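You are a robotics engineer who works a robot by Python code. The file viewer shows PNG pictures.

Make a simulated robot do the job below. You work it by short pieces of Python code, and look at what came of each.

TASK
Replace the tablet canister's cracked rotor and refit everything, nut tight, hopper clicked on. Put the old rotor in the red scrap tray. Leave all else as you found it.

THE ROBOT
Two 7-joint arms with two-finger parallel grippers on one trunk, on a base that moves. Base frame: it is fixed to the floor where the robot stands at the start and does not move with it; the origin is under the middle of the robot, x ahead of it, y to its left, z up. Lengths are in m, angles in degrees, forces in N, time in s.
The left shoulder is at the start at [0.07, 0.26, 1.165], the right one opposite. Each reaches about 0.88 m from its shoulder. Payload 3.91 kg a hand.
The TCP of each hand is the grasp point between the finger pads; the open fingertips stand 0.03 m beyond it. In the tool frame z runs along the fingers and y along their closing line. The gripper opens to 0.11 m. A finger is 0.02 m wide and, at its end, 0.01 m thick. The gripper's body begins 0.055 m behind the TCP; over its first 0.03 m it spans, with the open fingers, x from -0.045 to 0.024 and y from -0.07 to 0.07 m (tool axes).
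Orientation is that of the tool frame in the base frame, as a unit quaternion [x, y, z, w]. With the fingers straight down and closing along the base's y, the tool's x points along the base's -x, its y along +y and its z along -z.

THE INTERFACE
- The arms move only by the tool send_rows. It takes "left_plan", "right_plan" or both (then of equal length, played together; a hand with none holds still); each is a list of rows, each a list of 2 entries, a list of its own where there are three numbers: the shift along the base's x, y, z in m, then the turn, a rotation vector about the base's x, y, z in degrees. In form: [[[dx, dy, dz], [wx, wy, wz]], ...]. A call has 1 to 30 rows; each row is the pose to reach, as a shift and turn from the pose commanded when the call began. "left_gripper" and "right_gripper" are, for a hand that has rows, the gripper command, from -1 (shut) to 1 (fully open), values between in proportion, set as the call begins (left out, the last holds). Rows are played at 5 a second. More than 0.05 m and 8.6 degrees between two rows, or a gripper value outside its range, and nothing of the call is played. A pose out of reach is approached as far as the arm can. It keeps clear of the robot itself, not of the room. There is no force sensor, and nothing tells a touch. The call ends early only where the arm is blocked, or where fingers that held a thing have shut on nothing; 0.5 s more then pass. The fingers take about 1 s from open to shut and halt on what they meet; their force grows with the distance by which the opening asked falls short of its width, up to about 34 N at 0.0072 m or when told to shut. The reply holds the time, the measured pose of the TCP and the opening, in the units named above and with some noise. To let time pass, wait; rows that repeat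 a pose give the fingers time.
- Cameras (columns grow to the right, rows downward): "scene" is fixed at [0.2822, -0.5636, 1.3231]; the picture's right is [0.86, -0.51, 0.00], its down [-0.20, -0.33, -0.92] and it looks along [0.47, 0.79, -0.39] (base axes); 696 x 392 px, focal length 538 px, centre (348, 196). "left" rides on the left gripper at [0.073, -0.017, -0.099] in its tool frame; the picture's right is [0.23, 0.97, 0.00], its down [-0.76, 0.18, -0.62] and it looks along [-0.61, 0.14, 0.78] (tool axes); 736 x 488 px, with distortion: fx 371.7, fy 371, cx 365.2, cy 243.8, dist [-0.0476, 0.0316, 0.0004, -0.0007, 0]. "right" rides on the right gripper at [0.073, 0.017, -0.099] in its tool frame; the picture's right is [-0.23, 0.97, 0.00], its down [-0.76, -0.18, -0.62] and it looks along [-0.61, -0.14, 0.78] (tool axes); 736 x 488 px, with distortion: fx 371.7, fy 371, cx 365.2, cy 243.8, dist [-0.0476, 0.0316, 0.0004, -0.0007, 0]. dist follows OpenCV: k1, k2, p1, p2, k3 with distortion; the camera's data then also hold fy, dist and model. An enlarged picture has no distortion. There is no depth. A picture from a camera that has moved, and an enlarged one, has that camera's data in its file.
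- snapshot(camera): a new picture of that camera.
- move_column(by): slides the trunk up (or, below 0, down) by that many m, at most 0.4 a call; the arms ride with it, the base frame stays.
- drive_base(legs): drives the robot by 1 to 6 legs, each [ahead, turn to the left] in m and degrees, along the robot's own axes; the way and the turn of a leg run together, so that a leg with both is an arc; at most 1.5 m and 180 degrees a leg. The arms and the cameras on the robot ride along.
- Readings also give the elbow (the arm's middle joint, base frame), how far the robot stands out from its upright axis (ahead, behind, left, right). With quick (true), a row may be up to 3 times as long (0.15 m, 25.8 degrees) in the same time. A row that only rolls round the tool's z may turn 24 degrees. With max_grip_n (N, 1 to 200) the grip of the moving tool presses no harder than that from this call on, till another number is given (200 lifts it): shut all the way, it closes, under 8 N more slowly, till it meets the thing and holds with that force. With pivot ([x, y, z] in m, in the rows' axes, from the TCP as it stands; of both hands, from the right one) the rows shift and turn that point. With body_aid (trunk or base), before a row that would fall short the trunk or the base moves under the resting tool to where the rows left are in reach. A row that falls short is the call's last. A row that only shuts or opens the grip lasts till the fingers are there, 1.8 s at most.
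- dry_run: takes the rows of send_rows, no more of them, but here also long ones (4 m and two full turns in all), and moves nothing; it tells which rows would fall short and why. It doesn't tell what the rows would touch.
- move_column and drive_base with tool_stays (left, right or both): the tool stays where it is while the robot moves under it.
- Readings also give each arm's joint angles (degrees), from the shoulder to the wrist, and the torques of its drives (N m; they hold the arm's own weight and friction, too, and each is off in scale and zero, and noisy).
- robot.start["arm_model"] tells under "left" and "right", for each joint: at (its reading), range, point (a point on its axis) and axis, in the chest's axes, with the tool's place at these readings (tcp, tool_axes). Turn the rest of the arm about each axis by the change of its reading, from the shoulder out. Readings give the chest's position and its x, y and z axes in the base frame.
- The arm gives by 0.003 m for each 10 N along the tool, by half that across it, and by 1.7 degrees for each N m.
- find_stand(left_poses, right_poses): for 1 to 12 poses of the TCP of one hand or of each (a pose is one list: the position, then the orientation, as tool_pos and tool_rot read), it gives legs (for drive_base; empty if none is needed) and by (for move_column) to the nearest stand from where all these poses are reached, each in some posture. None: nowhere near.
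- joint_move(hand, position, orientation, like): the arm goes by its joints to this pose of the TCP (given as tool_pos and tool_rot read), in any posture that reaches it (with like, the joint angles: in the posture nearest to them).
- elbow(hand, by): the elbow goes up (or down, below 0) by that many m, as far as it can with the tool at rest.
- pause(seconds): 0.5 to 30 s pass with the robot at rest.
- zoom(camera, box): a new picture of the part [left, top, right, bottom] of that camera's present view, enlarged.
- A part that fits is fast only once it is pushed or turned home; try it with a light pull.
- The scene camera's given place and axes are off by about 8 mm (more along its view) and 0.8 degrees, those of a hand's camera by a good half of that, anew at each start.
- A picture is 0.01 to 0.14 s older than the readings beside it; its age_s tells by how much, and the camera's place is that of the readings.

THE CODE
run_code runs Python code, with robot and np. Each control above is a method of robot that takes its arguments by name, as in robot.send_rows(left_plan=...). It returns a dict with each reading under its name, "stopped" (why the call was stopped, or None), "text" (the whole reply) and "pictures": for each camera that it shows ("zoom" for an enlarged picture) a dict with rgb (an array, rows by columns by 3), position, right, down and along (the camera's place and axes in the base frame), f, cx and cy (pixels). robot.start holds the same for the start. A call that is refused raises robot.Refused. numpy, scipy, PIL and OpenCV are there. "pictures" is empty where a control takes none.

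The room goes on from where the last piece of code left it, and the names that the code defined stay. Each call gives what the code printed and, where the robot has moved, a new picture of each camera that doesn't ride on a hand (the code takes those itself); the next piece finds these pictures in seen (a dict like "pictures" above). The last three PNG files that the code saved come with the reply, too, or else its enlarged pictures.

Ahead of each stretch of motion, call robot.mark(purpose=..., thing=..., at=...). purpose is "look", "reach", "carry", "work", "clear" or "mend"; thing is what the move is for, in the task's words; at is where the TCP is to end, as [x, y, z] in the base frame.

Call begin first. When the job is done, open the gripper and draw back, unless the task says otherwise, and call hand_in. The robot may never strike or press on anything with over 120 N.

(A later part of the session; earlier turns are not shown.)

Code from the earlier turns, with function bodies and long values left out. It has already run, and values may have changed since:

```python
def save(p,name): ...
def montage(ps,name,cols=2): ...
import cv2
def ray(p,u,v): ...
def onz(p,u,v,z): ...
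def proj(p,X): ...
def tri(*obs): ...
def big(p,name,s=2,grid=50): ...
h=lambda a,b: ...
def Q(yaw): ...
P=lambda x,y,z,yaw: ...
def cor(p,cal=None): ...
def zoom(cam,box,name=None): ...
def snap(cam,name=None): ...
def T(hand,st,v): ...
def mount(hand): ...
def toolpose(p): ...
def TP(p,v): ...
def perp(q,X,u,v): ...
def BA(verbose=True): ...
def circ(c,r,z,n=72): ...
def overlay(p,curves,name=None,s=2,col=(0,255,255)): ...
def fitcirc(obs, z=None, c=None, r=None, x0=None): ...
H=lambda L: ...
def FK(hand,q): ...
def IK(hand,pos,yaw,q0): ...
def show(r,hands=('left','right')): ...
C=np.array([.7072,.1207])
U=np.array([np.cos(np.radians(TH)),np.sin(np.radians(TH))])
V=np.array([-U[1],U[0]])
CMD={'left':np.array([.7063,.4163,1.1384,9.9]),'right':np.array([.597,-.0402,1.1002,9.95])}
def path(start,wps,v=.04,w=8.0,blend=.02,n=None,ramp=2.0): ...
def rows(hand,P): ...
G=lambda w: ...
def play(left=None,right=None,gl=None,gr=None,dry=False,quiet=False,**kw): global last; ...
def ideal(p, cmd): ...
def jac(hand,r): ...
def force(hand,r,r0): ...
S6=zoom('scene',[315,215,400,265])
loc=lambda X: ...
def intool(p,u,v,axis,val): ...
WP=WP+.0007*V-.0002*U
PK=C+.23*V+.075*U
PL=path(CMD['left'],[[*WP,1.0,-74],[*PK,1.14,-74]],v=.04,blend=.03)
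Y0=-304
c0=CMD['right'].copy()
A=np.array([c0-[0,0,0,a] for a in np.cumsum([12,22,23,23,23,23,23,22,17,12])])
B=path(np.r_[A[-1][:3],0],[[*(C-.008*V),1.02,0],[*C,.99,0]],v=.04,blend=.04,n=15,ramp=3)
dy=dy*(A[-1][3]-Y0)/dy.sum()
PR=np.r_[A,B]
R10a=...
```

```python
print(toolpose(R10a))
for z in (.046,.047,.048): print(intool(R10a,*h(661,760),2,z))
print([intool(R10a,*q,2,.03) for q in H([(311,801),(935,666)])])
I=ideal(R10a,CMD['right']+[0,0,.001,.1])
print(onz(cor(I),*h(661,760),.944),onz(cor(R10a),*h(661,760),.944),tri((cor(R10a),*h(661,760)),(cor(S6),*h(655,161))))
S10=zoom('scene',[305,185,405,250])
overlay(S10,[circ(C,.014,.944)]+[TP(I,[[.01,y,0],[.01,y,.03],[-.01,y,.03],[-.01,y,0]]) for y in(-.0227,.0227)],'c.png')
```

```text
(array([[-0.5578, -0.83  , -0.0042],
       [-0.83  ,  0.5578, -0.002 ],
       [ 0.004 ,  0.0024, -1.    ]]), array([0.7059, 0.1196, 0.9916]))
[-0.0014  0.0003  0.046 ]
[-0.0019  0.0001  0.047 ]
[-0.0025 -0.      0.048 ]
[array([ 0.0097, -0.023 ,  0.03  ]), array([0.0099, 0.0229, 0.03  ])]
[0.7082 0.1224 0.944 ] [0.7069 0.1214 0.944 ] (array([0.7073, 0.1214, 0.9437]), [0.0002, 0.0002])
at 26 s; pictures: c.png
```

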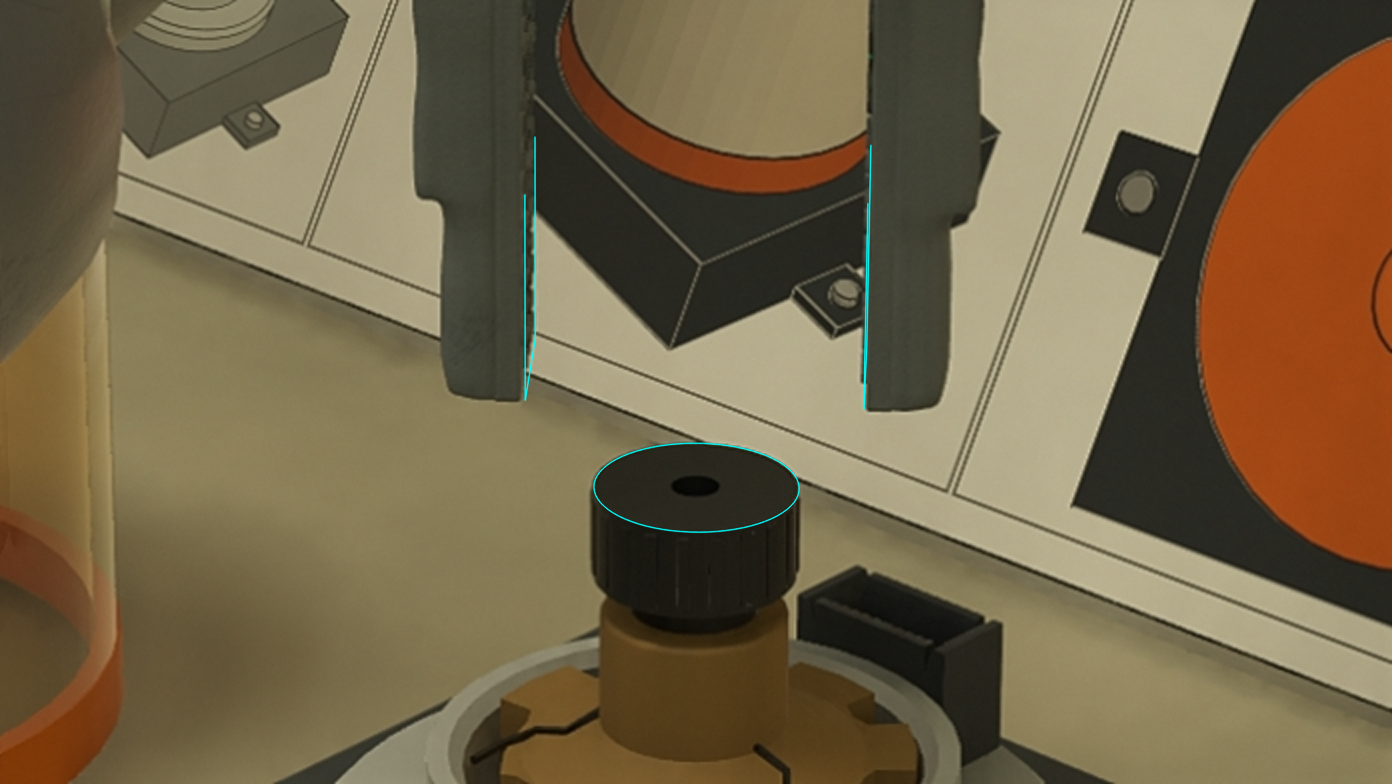

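```python
CR=np.array([.7082,.1221]);YA=-332;YB=-4
r=play(right=path(CMD['right'],[[*CR,.9585,YA]],v=.02));ref=r
Ra=zoom('right',[240,110,500,282])
r=play(right=[CMD['right']],gr=0);print(force('right',r,ref));refc=r
Rb=zoom('right',[240,110,500,282]);Sb=zoom('scene',[315,205,400,260])
montage([Ra,Rb,Sb],'a.png')
```

```text
t 27.9 stopped None
right [0.7067, 0.1213, 0.9604] yaw/tilt [28.13  0.03  0.11] w 0.0444 q [108.7, -3.5, -107.0, 87.1, -72.6, 19.6, 162.7] tq [22.14, 2.06, 6.3, -5.67, -0.14, 0.16, 0.11]
 err mm [-1.5 -0.8  1.9] cmd [   0.7082    0.1221    0.9585 -332.    ]
t 28.7 stopped None
right [0.7072, 0.1216, 0.96] yaw/tilt [28.13  0.03  0.11] w 0.0263 q [108.7, -3.5, -107.0, 87.1, -72.6, 19.6, 162.7] tq [22.58, 2.73, 6.31, -4.1, -0.25, 0.38, 0.06]
 err mm [-1.  -0.5  1.5] cmd [   0.7082    0.1221    0.9585 -332.    ]
[-2.7 -3.1  2.5]
at 29 s; pictures: scene, a.png
```

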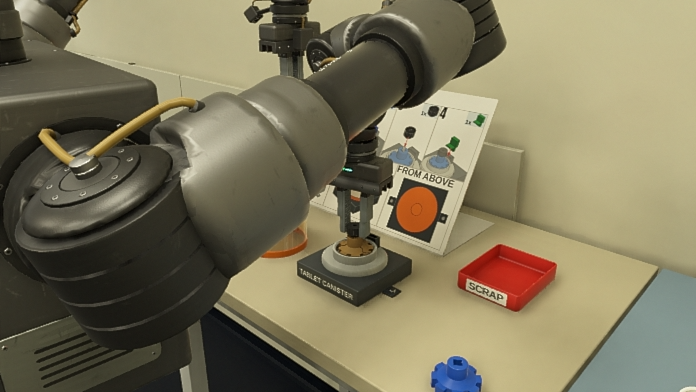

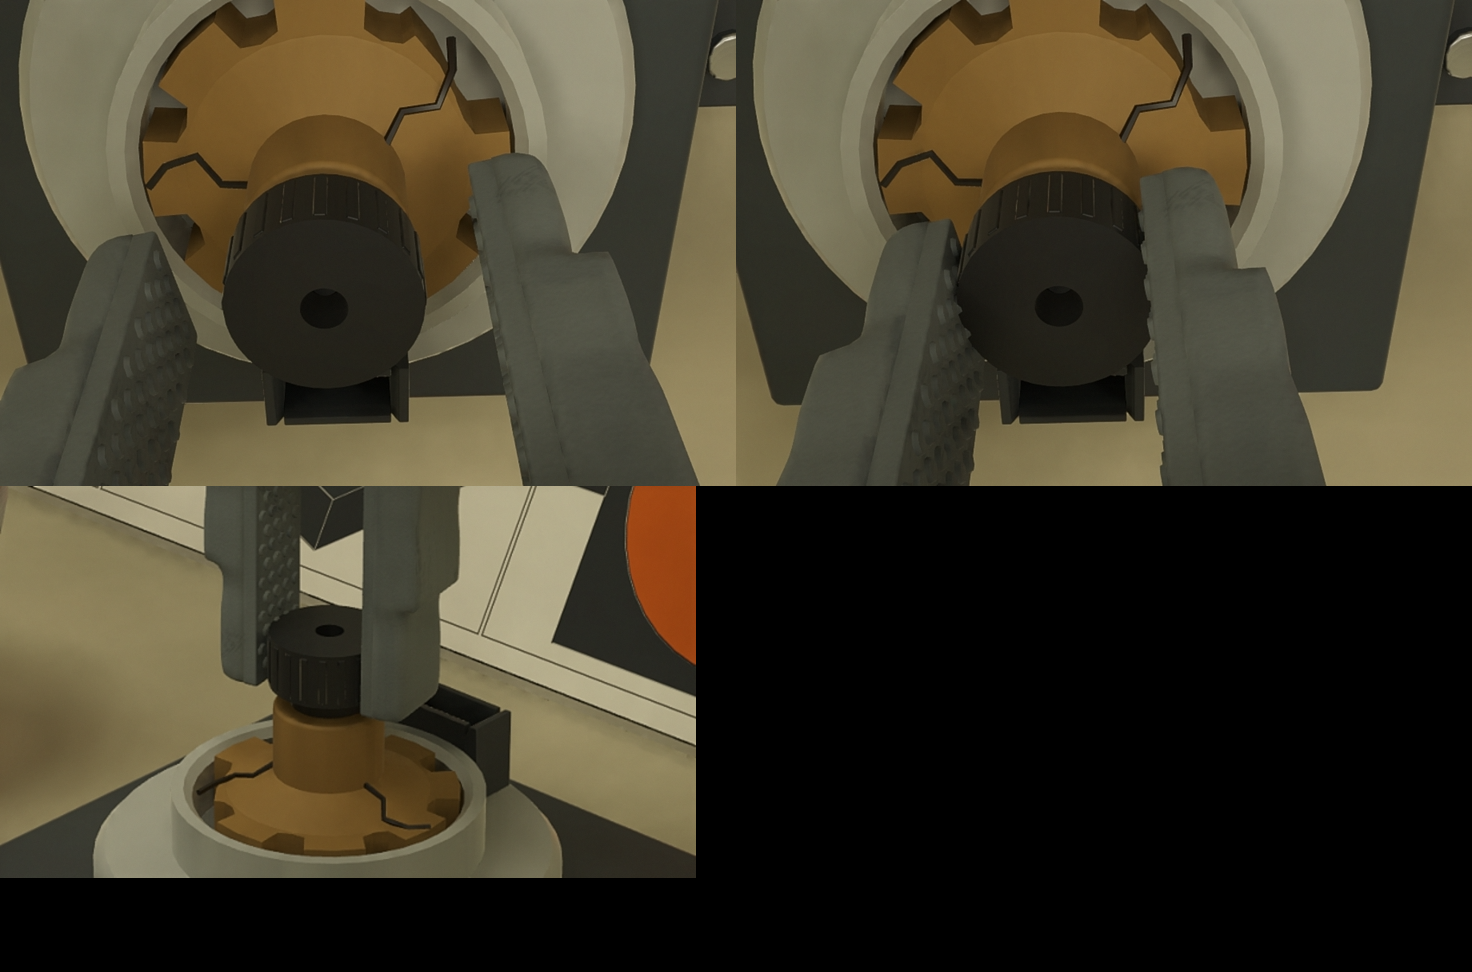

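```python
def roll(hand,yaw,dz=0,w=22,ramp=2,start=None):
    c=(CMD[hand] if start is None else np.array(start)).copy();P=path(c,[[c[0],c[1],c[2]+dz,yaw]],w=w,ramp=ramp);return P
def nutz(p,uv):
    o,d=ray(cor(p),*uv);t=((C-o[:2])@d[:2])/(d[:2]@d[:2]);return o+t*d
print(nutz(Sb,(329.5,631-486)),intool(Rb,1059-736,306,2,.016))
robot.mark(purpose='work',thing='nut',at=[*map(float,CR),.96])
try:
    r=play(right=roll('right',YA+164,dz=.0008,w=20,ramp=3))
except robot.Refused as e:
    print(e); r=play(right=roll('right',YA+164,w=20,ramp=3))
print(force('right',r,ref))
Rc_=zoom('right',[240,110,500,282]);Sc_=zoom('scene',[315,205,400,260])
montage([Rb,Rc_,Sb,Sc_],'a.png')
```

```text
[0.7071 0.1207 0.9439] [0.0007 0.0001 0.016 ]
t 31.6 stopped None
right [0.7068, 0.1216, 0.9605] yaw/tilt [-168.07    0.     -0.  ] w 0.0261 q [120.1, -8.1, -125.3, 91.1, -49.6, 29.0, 8.3] tq [22.64, 4.39, 3.97, -6.19, 0.04, 0.05, -0.15]
 err mm [-1.4 -0.5  1.2] cmd [   0.7082    0.1221    0.9593 -168.    ]
[ 3.8 -3.  -0.4]
at 32 s; pictures: scene, a.png
```

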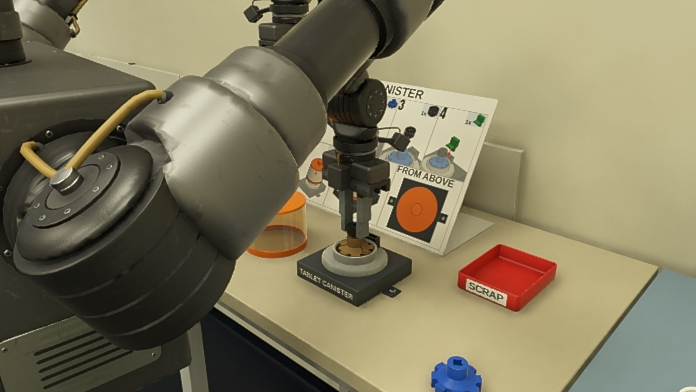

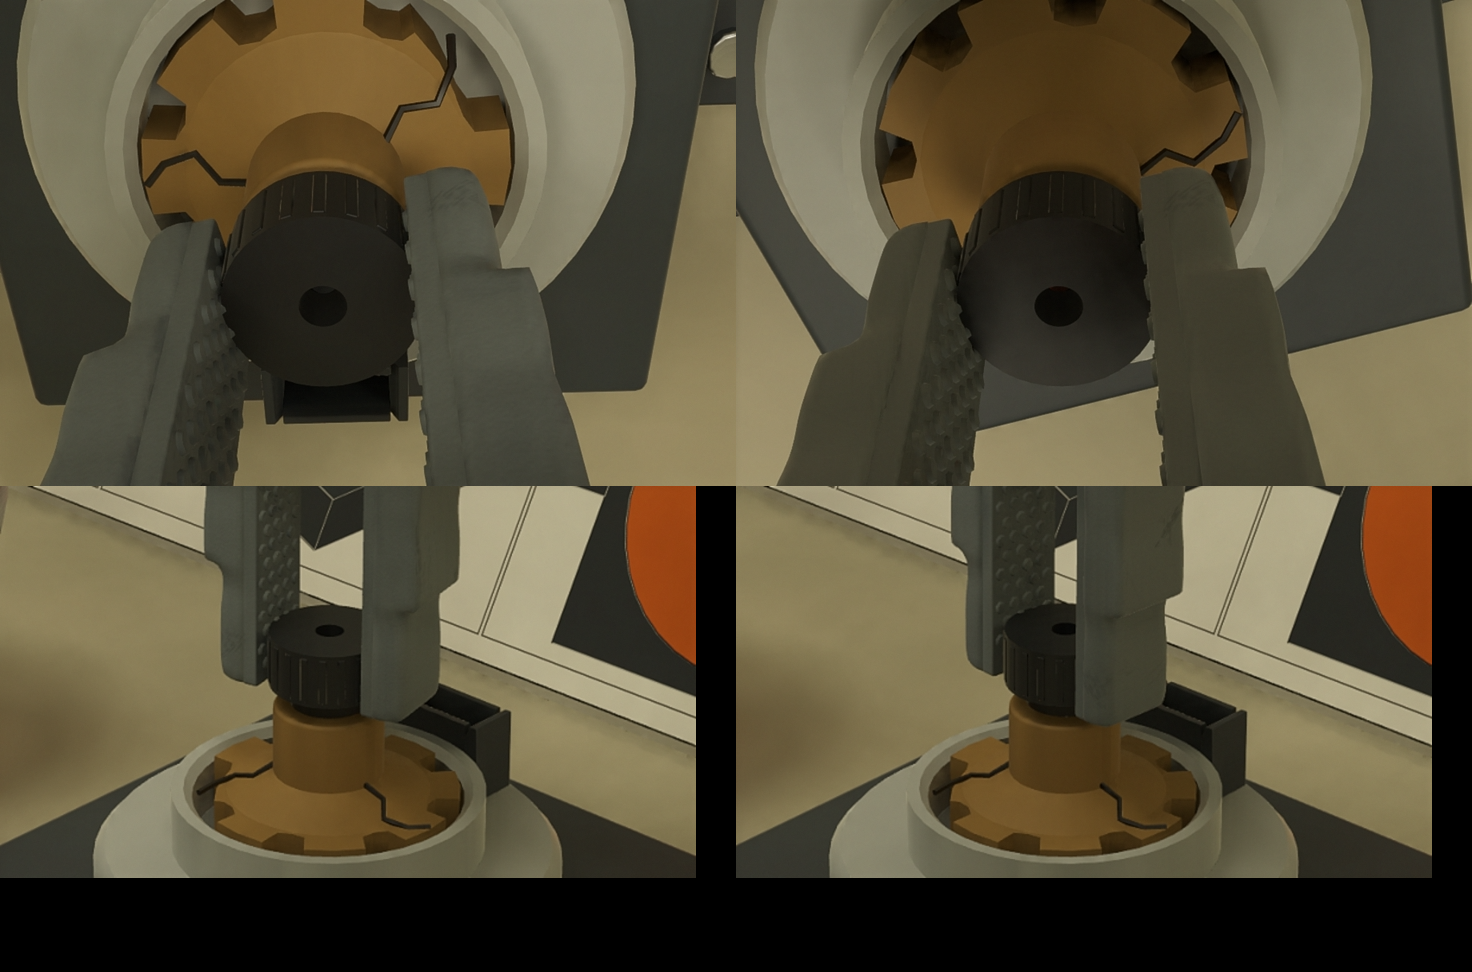

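```python
def hole(p,guess,win=(24,14)):
    g=p['rgb'].astype(float).mean(2);u,v=map(int,guess);sub=g[v-win[1]:v+win[1]+1,u-win[0]:u+win[0]+1]
    sub=cv2.GaussianBlur(sub,(0,0),1);th=(np.percentile(sub,3)+np.median(sub))/2
    n,lab,stt,cen=cv2.connectedComponentsWithStats((sub<th).astype('uint8'));k=1+np.argmax(stt[1:,4])
    return cen[k]+[u-win[0],v-win[1]],stt[k,2:]
r=play(right=roll('right',YB,dz=.0012))
print(force('right',r,ref))
Rd=zoom('right',[240,110,500,282]);Sd=zoom('scene',[315,205,400,260])
for S_ in (Sb,Sc_,Sd): c,s_=hole(S_,(329,143),(20,11));print(c,s_,nutz(S_,c))
montage([Rb,Rd,Sb,Sd],'a.png')
```

```text
t 34.0 stopped None
right [0.7071, 0.1217, 0.9609] yaw/tilt [-3.78 -0.11 -0.23] w 0.0261 q [122.8, -10.0, -129.9, 91.9, -43.2, 30.7, -153.0] tq [22.91, 4.12, 5.08, -6.87, 0.33, 0.28, -0.02]
 err mm [-1.1 -0.4  0.4] cmd [ 0.7082  0.1221  0.9605 -4.    ]
[ 3.3 -1.   0.9]
[328.9887 144.2792] [ 28  12 265] [0.707  0.1208 0.9441]
[327.6667 142.4768] [ 23  12 237] [0.7068 0.121  0.9446]
[313.5 143. ] [ 10  23 230] [0.704  0.1227 0.9444]
at 34 s; pictures: scene, a.png
```

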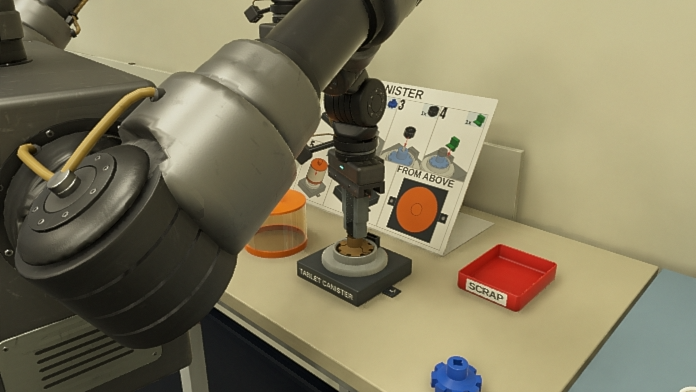

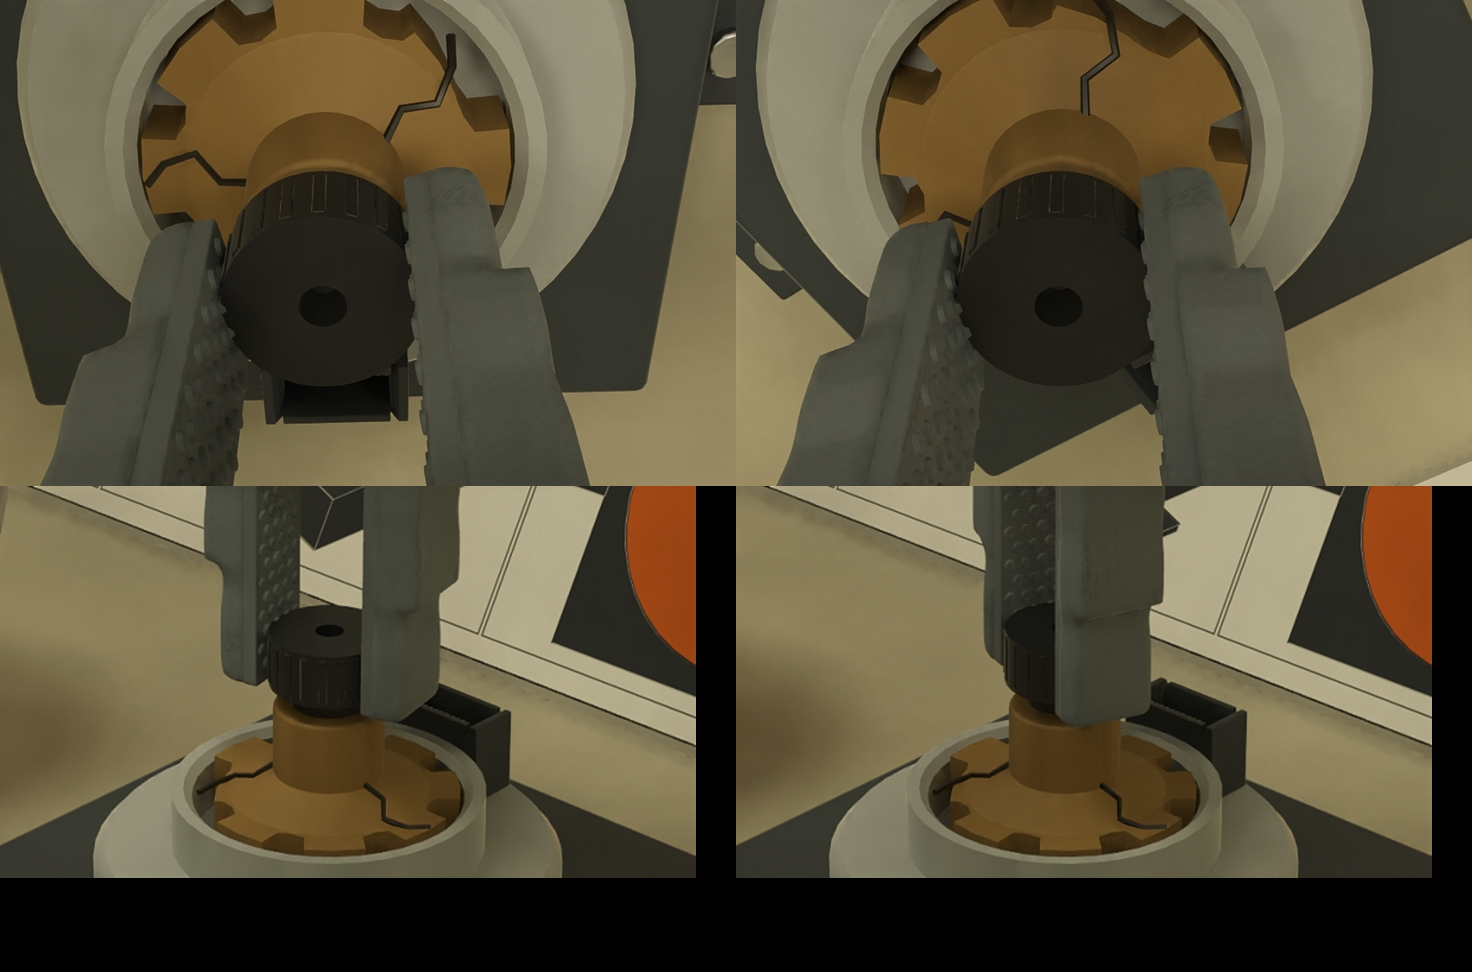

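```python
def shift(p0,p1,box,m=25):
    l,t,rr,b=box;g0=p0['rgb'].astype('float32');g1=p1['rgb'].astype('float32')
    l0,t0=max(l-m,0),max(t-m,0)
    res=cv2.matchTemplate(g1[t0:b+m,l0:rr+m],g0[t:b,l:rr],cv2.TM_CCOEFF_NORMED);_,mx,_,(x,y)=cv2.minMaxLoc(res)
    def sp(a,b,c): return 0.5*(a-c)/(a-2*b+c)
    dx=sp(*res[y,x-1:x+2]) if 0<x<res.shape[1]-1 else 0;dy=sp(*res[y-1:y+2,x]) if 0<y<res.shape[0]-1 else 0
    return round(float(x+dx+l0-l),2),round(float(y+dy+t0-t),2),round(mx,3)
NZ=.9585+.0009;TURN=328
def unscrew():
    global NZ,TURN,ref,So,Se,Re
    robot.mark(purpose='work',thing='nut',at=[*map(float,CR),float(NZ+.002)])
    r=play(right=np.r_[[CMD['right']],roll('right',YA,dz=NZ-CMD['right'][2],w=23)],gr=.042);ref=r
    if r['stopped']:return
    So=zoom('scene',[315,205,400,260]);c,s_=hole(So,(329,144-(NZ-.9585)*4400),(20,11));print('nut',s_,nutz(So,c))
    r=play(right=[CMD['right']],gr=0,quiet=True)
    r=play(right=roll('right',YB,dz=.0024,w=23));NZ+=.00091;TURN+=328
    Se=zoom('scene',[315,205,400,260]);Re=zoom('right',[240,110,500,282])
    print('finger rise px',shift(Sd,Se,(322,100,430,235)),force('right',r,ref))
    montage([Rd,Re,So,Se],'a.png')
unscrew()
```

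```text
t 38.3 stopped None
right [0.707, 0.1214, 0.9603] yaw/tilt [27.77 -0.03 -0.11] w 0.0424 q [109.2, -3.9, -107.8, 87.2, -71.9, 20.0, 163.4] tq [23.51, 2.24, 5.66, -5.74, -0.1, 0.24, -0.02]
 err mm [-1.2 -0.7  0.9] cmd [   0.7082    0.1221    0.9594 -332.    ]
nut [ 28  12 273] [0.7071 0.1208 0.945 ]
t 42.9 stopped None
right [0.7071, 0.1223, 0.9608] yaw/tilt [-4.13  0.12 -0.22] w 0.0261 q [122.5, -9.7, -129.4, 91.8, -43.9, 30.8, -153.1] tq [24.67, 6.3, 4.29, -8.89, -0.24, -0.05, 0.07]
 err mm [-1.1  0.2 -1. ] cmd [ 0.7082  0.1221  0.9618 -4.    ]
finger rise px (-0.9, -0.45, 0.987) [ 7.5 -0.5  1.2]
at 43 s; pictures: scene, a.png
```

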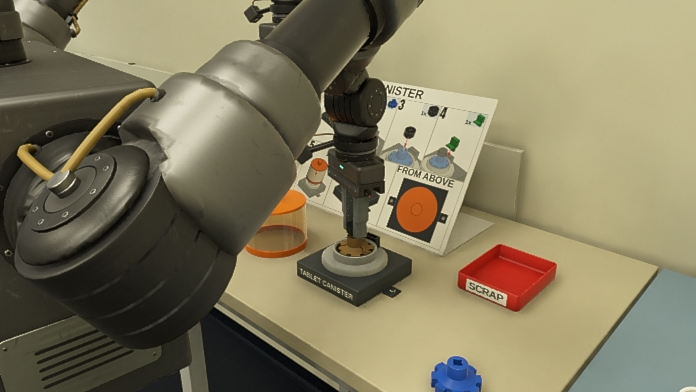

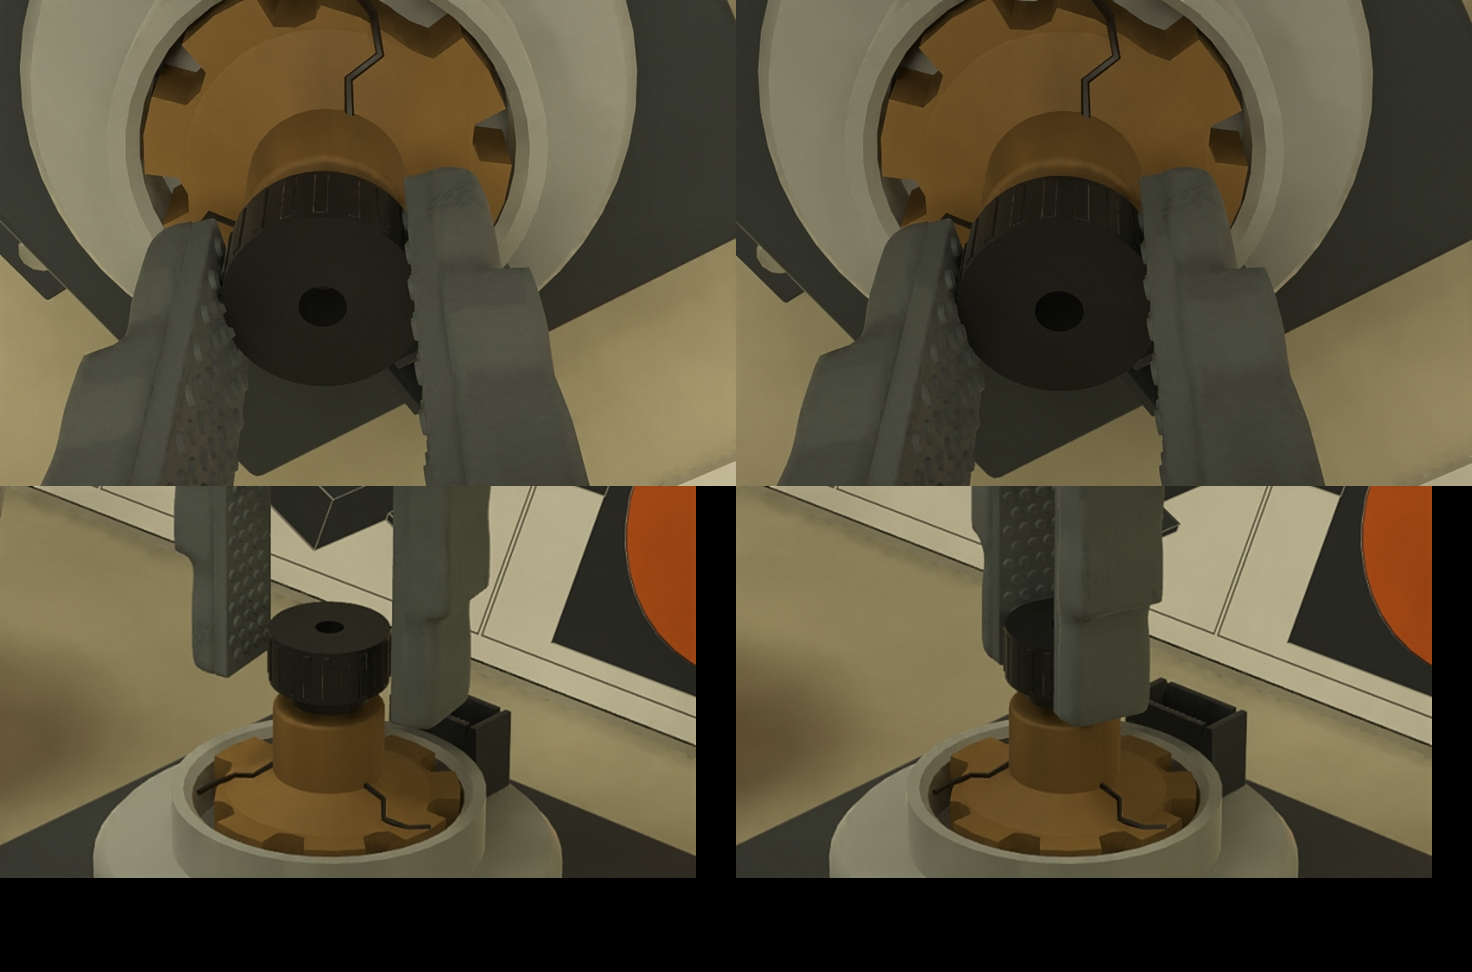

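```python
unscrew()
```

```text
t 47.5 stopped None
right [0.7068, 0.1224, 0.9613] yaw/tilt [28.02 -0.03 -0.11] w 0.042 q [108.9, -3.8, -106.9, 86.9, -72.9, 19.8, 162.7] tq [22.26, 2.7, 5.42, -5.06, -0.18, 0.12, 0.04]
 err mm [-1.4  0.3  1. ] cmd [   0.7082    0.1221    0.9603 -332.    ]
nut [ 28  13 273] [0.707  0.1208 0.946 ]
t 52.2 stopped None
right [0.7061, 0.1219, 0.9617] yaw/tilt [-4.01 -0.35  0.1 ] w 0.0262 q [123.3, -9.9, -130.5, 92.5, -42.0, 30.6, -152.2] tq [23.28, 5.01, 5.13, -6.46, 0.32, 0.4, -0.05]
 err mm [-2.1 -0.2 -1. ] cmd [ 0.7082  0.1221  0.9627 -4.    ]
finger rise px (0.41, -0.3, 0.943) [ 2.5 -0.5  2.4]
at 52 s; pictures: scene, a.png
```

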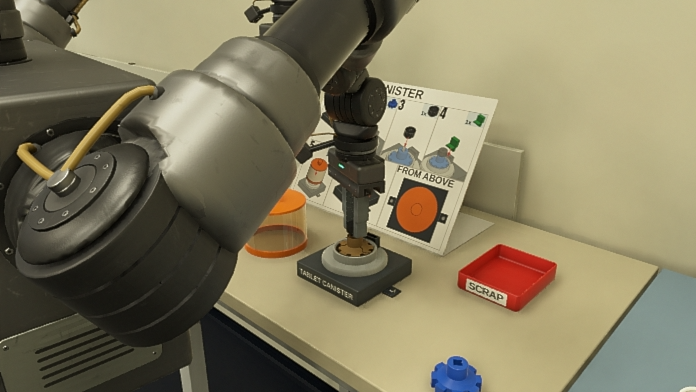

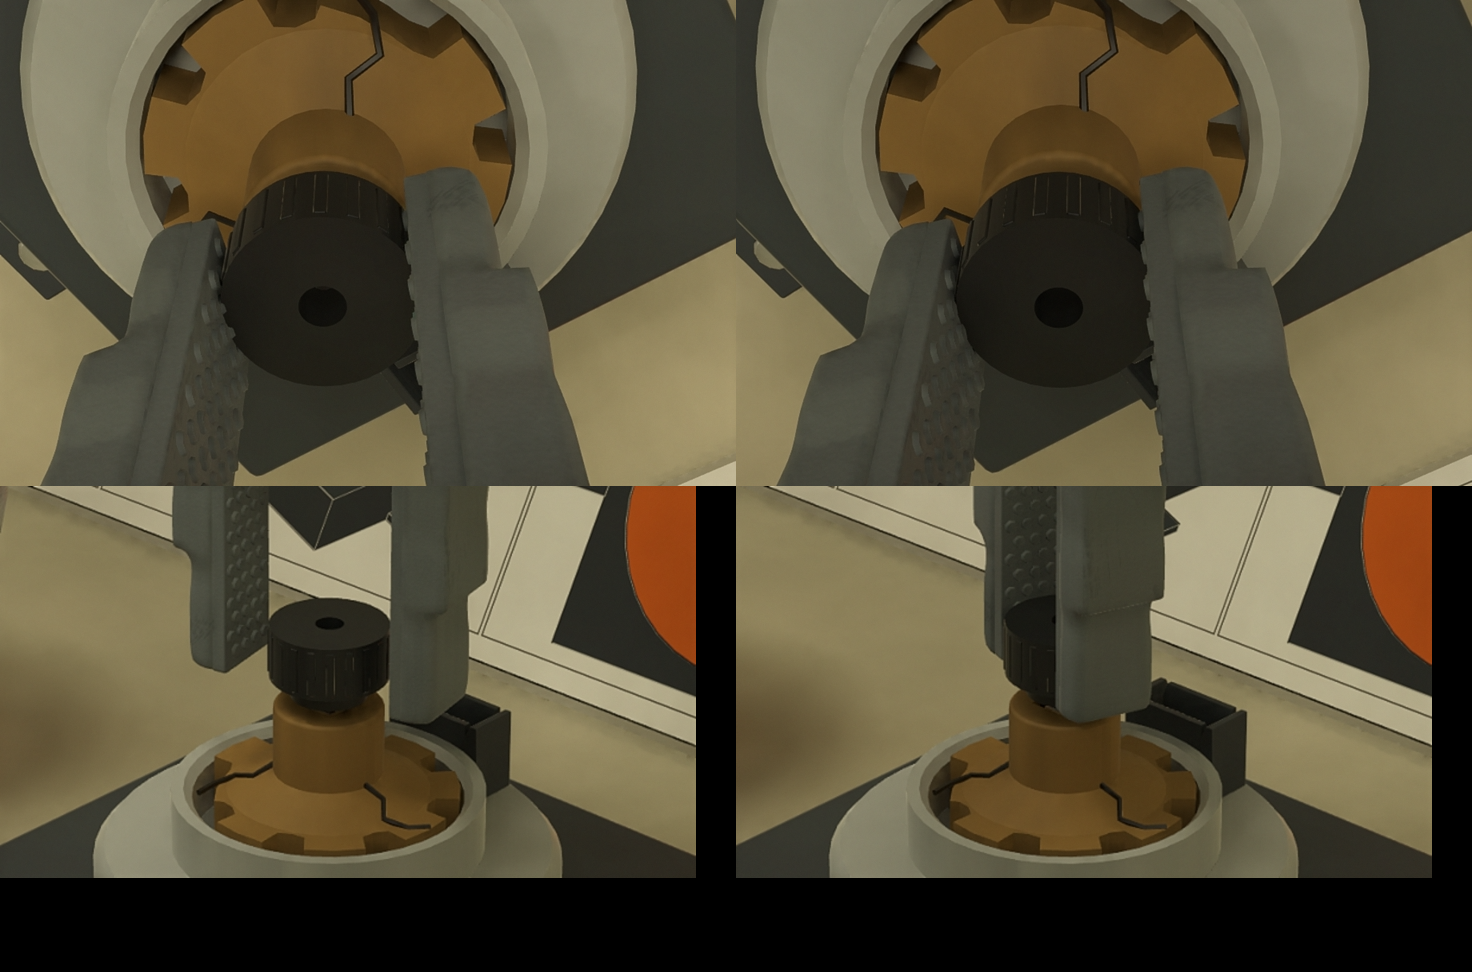

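```python
unscrew()
```

```text
t 56.5 stopped None
right [0.7059, 0.1229, 0.9625] yaw/tilt [27.88  0.03  0.11] w 0.0421 q [108.2, -3.4, -105.3, 86.7, -74.5, 19.1, 162.3] tq [22.33, 3.3, 5.84, -5.48, -0.16, 0.12, -0.05]
 err mm [-2.3  0.8  1.3] cmd [   0.7082    0.1221    0.9612 -332.    ]
nut [ 28  12 270] [0.707  0.1208 0.9469]
t 61.0 stopped None
right [0.7065, 0.1215, 0.9637] yaw/tilt [-3.78  0.11  0.12] w 0.0262 q [122.5, -9.4, -129.0, 91.9, -44.2, 30.8, -153.6] tq [24.82, 5.15, 4.63, -9.24, -0.06, -0.07, -0.04]
 err mm [-1.7 -0.6  0.1] cmd [ 0.7082  0.1221  0.9636 -4.    ]
finger rise px (-0.03, -0.33, 0.897) [7.  1.6 2.3]
at 61 s; pictures: scene, a.png
```

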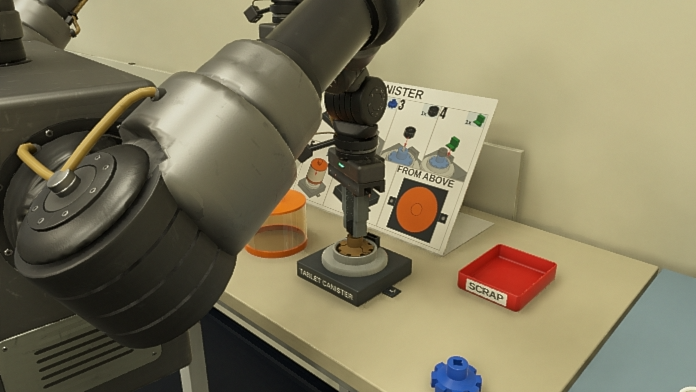

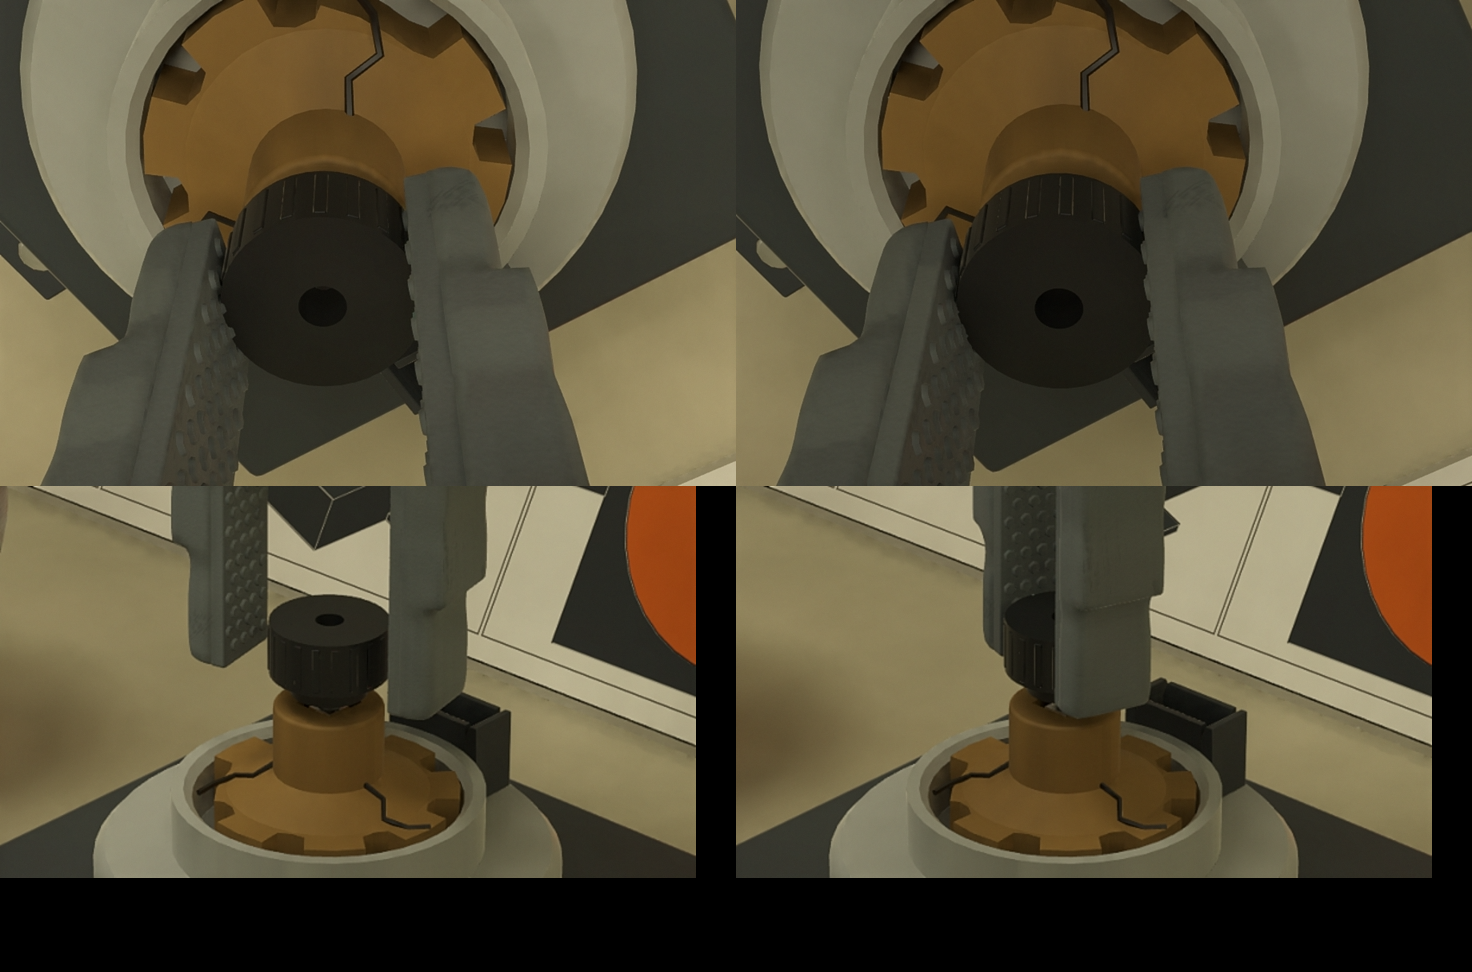

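```python
def lowedge(p,cols=range(276,296)):
    g=cv2.GaussianBlur(p['rgb'][:,:,0].astype(float),(0,0),.7);out=[]
    for c in cols:
        col=g[165:240,c];th=52;i=np.argmax(col>th);out.append(165+i-1+(th-col[i-1])/(col[i]-col[i-1]))
    return np.array(out)
e0=lowedge(Sb)
for S_ in (Sc_,Sd,So,Se): print(np.median(e0-lowedge(S_))/4.25)
montage([cv2.resize(np.clip(S_['rgb'][90:270,230:430]*1.8,0,255).astype('uint8'),None,fx=3,fy=3) for S_ in (So,Se)],'a.png')
```

```text
1.355910862382242
1.972421698927673
3.7643896721852492
5.2434432037475815
at 61 s; pictures: a.png
```

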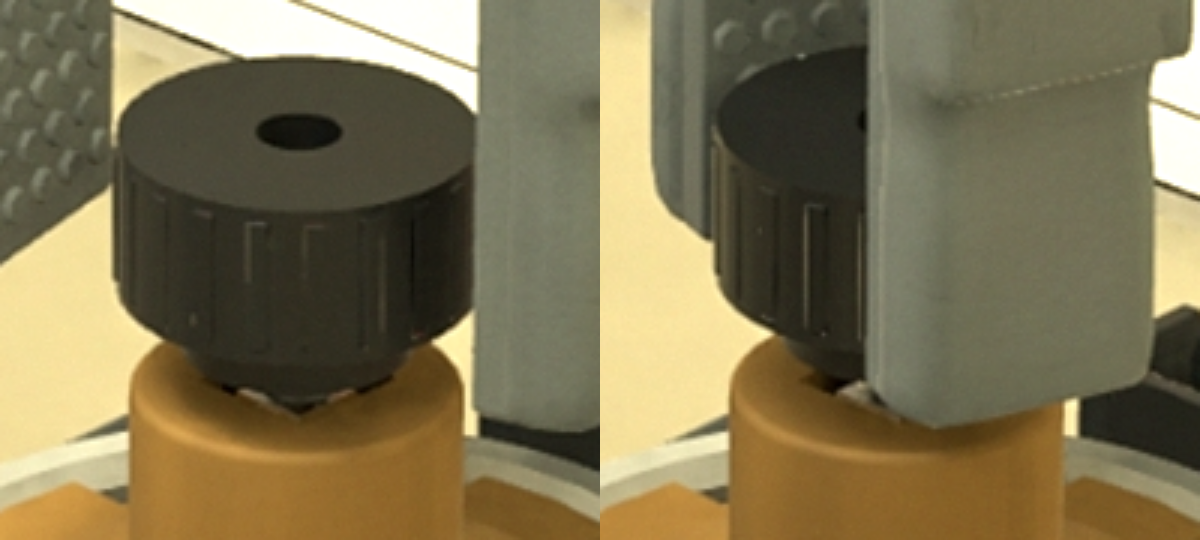

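```python
YB=8
def holey(p,vg):
    g=cv2.GaussianBlur(p['rgb'].astype(float).mean(2),(0,0),.7);v=int(vg);col=g[v-14:v+13,320:327].mean(1);wt=np.clip((np.median(col)+col.min())/2+1.5-col,0,None)
    return v-14+(wt*np.arange(len(col))).sum()/wt.sum()
def unscrew():
    global NZ,TURN,ref,So,Se,Re
    robot.mark(purpose='work',thing='nut',at=[*map(float,CR),float(NZ+.0026)])
    r=play(right=np.r_[[CMD['right']],roll('right',YA,dz=NZ-CMD['right'][2],w=23)],gr=.042);ref=r
    if r['stopped']:return
    So=zoom('scene',[315,205,400,260]);y0=holey(So,144-(NZ-.9585)*4000)
    r=play(right=[CMD['right']],gr=0,quiet=True)
    r=play(right=roll('right',YB,dz=.0026,w=23));NZ+=.00094;TURN+=340
    Se=zoom('scene',[315,205,400,260]);Re=zoom('right',[240,110,500,282]);y1=holey(Se,y0-5)
    print('nut z',nutz(So,(329,y0))[2],nutz(Se,(329,y1))[2],force('right',r,ref),TURN)
    montage([cv2.resize(np.clip(S_['rgb'][70:250,230:430]*1.8,0,255).astype('uint8'),None,fx=3,fy=3) for S_ in (So,Se)],'a.png')
unscrew()
```

```text
t 65.3 stopped None
right [0.7065, 0.1218, 0.9632] yaw/tilt [28.02  0.   -0.  ] w 0.0424 q [109.7, -3.9, -107.9, 87.1, -71.8, 20.7, 163.0] tq [21.97, 3.13, 5.79, -5.06, -0.05, 0.13, -0.09]
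 err mm [-1.7 -0.3  1.1] cmd [   0.7082    0.1221    0.9621 -332.    ]
t 70.1 stopped None
right [0.7065, 0.1218, 0.9658] yaw/tilt [ 8.15 -0.1   0.24] w 0.0264 q [124.8, -10.7, -132.6, 92.6, -38.8, 32.0, -163.1] tq [21.67, 4.73, 2.93, -7.68, -0.22, 0.22, 0.02]
 err mm [-1.7 -0.3  1.1] cmd [0.7082 0.1221 0.9647 8.    ]
nut z 0.9477785765565887 0.9509668545434067 [ 7.4 -0.1 -3.7] 1652
at 70 s; pictures: scene, a.png
```

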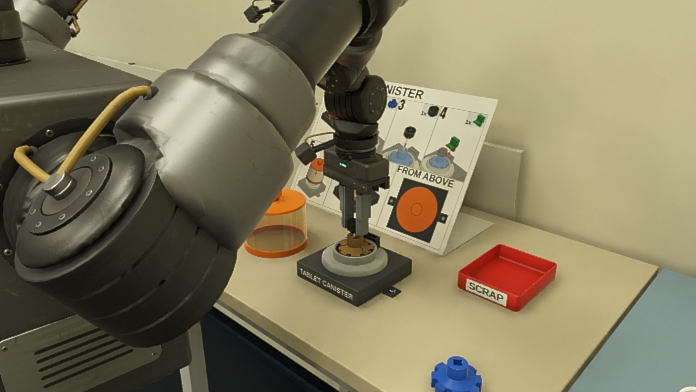

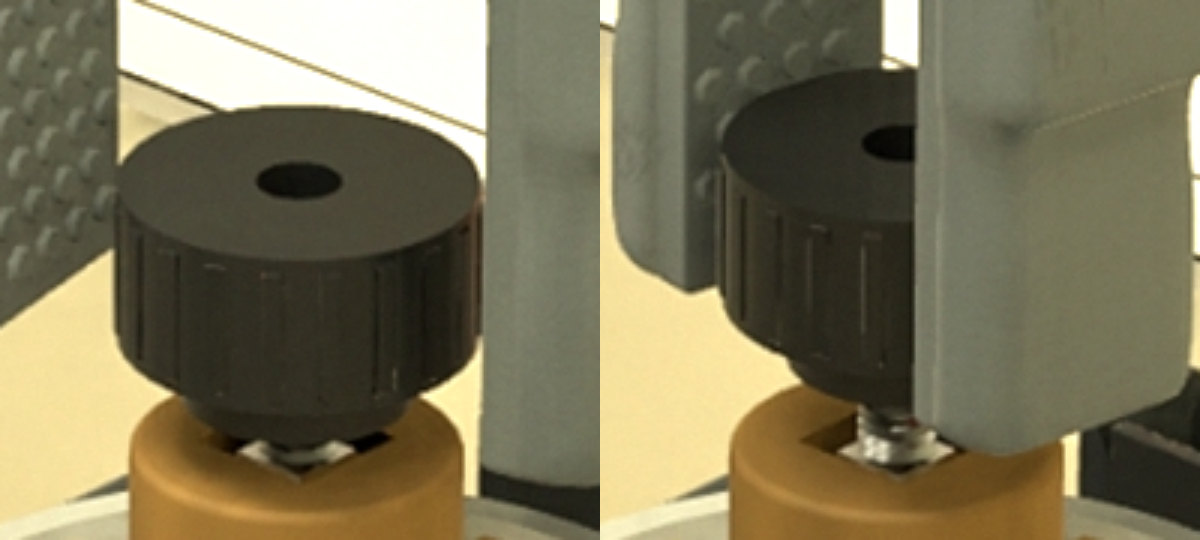

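```python
NP_=C-.145*V-.025*U;print(NP_)
Rn_off=Re
zn=CMD['right'][2]-(.9510-.9441)-(.9254-.8495);print(zn)
robot.mark(purpose='carry',thing='nut',at=[*map(float,NP_),float(zn)])
c=CMD['right'].copy()
P1=np.r_[[c+[0,0,.003,0],c+[0,0,.008,0]],path(c+[0,0,.008,0],[[*CR,1.0,8],[*(CR-.04*V),1.0,-2],[*NP_,.965,-30],[*NP_,zn+.004,-30]],v=.03,blend=.02,ramp=2),[[*NP_,zn+.001,-30]]];print(P1)
r=play(right=P1)
S11=zoom('scene',[370,270,470,350]);R11=zoom('right',[240,110,500,282]);S11b=zoom('scene',[315,205,400,260])
montage([S11,R11,S11b],'a.png');print(force('right',r,ref))
```

```text
[ 0.7234 -0.0255]
0.8819300000000001
[[  0.7082   0.1221   0.9677   8.    ]
 [  0.7082   0.1221   0.9727   8.    ]
 [  0.7082   0.122    0.9799   7.9788]
 [  0.7096   0.1173   0.9969   6.7577]
 [  0.7165   0.0925   0.9997   0.2973]
 [  0.72     0.0648   0.9939  -6.8409]
 [  0.721    0.0372   0.9851 -13.9198]
 [  0.7221   0.0096   0.9763 -20.9982]
 [  0.7231  -0.0169   0.9666 -27.7767]
 [  0.7234  -0.0255   0.9438 -29.9848]
 [  0.7234  -0.0255   0.9149 -30.    ]
 [  0.7234  -0.0255   0.8931 -30.    ]
 [  0.7234  -0.0255   0.8859 -30.    ]
 [  0.7234  -0.0255   0.8829 -30.    ]]
t 73.3 stopped None
right [0.7208, -0.0258, 0.8839] yaw/tilt [-30.02   0.22   0.06] w 0.0264 q [111.2, 12.4, -128.2, 107.2, -52.5, 10.8, -138.8] tq [23.45, 0.06, 5.41, -4.6, -0.13, 0.11, 0.09]
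 err mm [-2.6 -0.3  1. ] cmd [  0.7234  -0.0255   0.8829 -30.    ]
[-1.6  1.2  2.2]
at 73 s; pictures: scene, a.png
```

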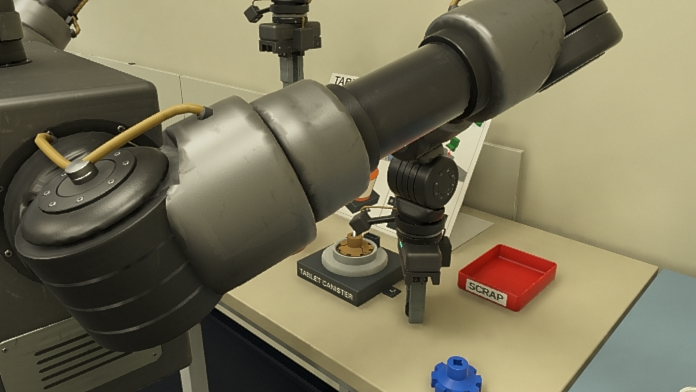

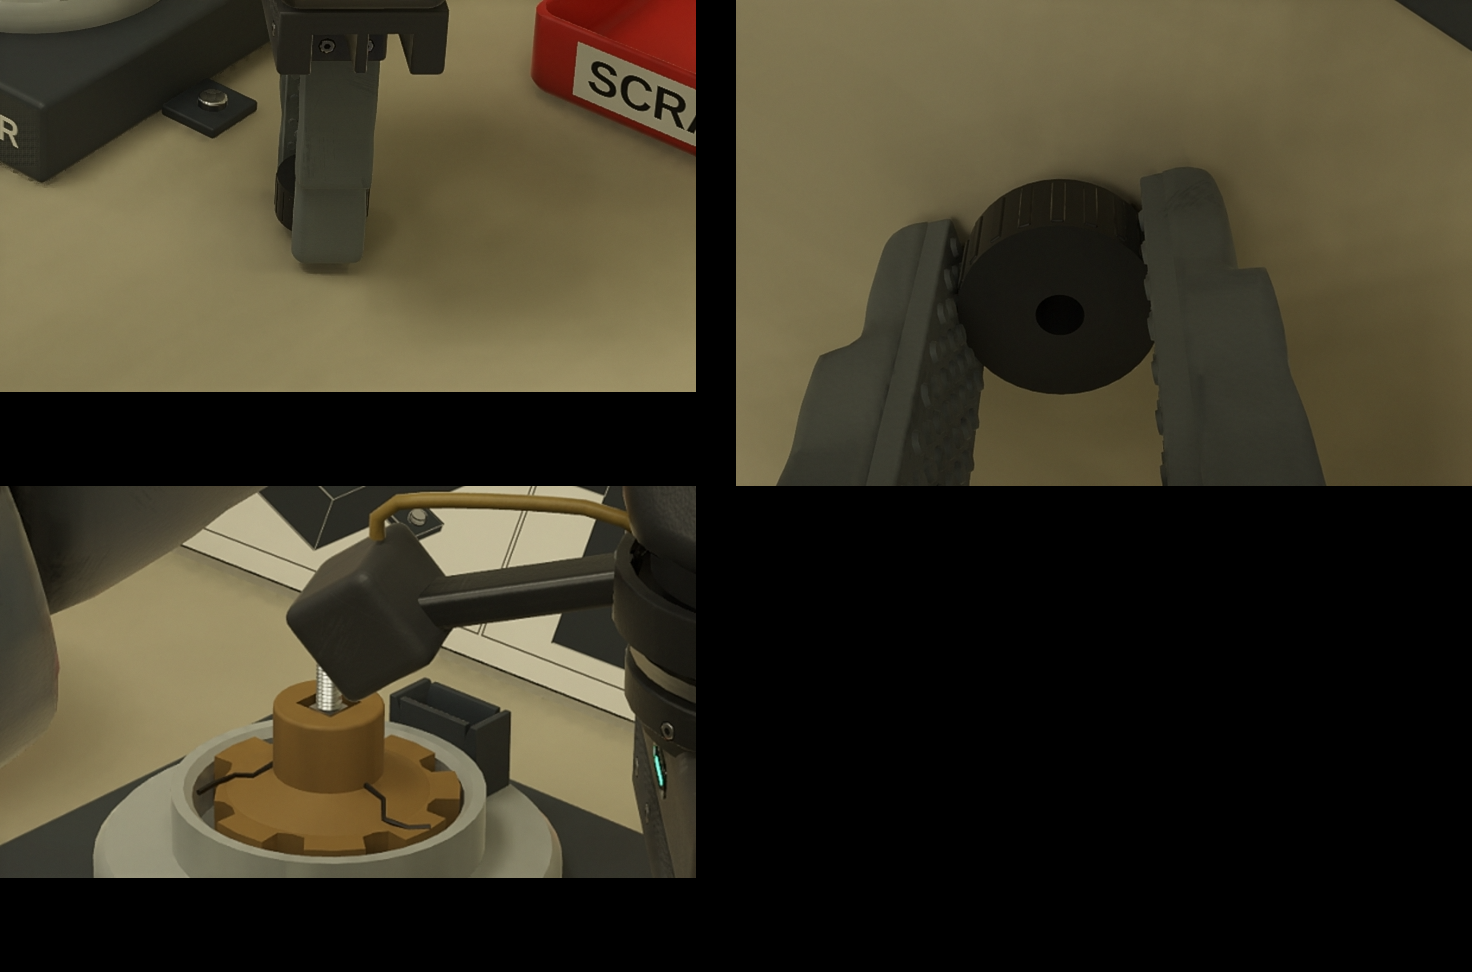

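```python
robot.mark(purpose='clear',thing='nut',at=[*map(float,NP_),.8822])
c=CMD['right'].copy();c[2]-=.0007;NUTCMD=c.copy()
r=play(right=[c,c],gr=.044)
R12=zoom('right',[240,110,500,282])
robot.mark(purpose='reach',thing='cracked rotor',at=[*map(float,CR),.9395])
r=play(right=path(CMD['right'],[[*NP_,.93,-30],[*(CR-.07*V),.99,-55],[*CR,.985,-74]],v=.035,blend=.03))
R13=zoom('right',[270,70,450,189]);big(R13,'b.png');S13=zoom('scene',[315,205,400,260]);big(S13,'c.png');montage([R11,R12],'a.png')
```

```text
t 74.4 stopped None
right [0.7208, -0.0256, 0.8839] yaw/tilt [-30.02   0.22   0.06] w 0.0442 q [111.2, 12.4, -128.2, 107.2, -52.5, 10.9, -138.8] tq [23.56, -0.11, 5.02, -4.48, -0.12, 0.14, 0.02]
 err mm [-2.6 -0.1  1.7] cmd [  0.7234  -0.0255   0.8822 -30.    ]
t 76.7 stopped None
right [0.707, 0.1218, 0.9856] yaw/tilt [-73.99   0.16  -0.02] w 0.0442 q [116.1, -4.7, -113.2, 88.4, -65.2, 26.9, -92.4] tq [22.54, 3.92, 5.43, -5.97, -0.07, 0.05, 0.09]
 err mm [-1.2 -0.3  0.6] cmd [  0.7082   0.1221   0.985  -74.    ]
at 77 s; pictures: scene, b.png, c.png, a.png
```

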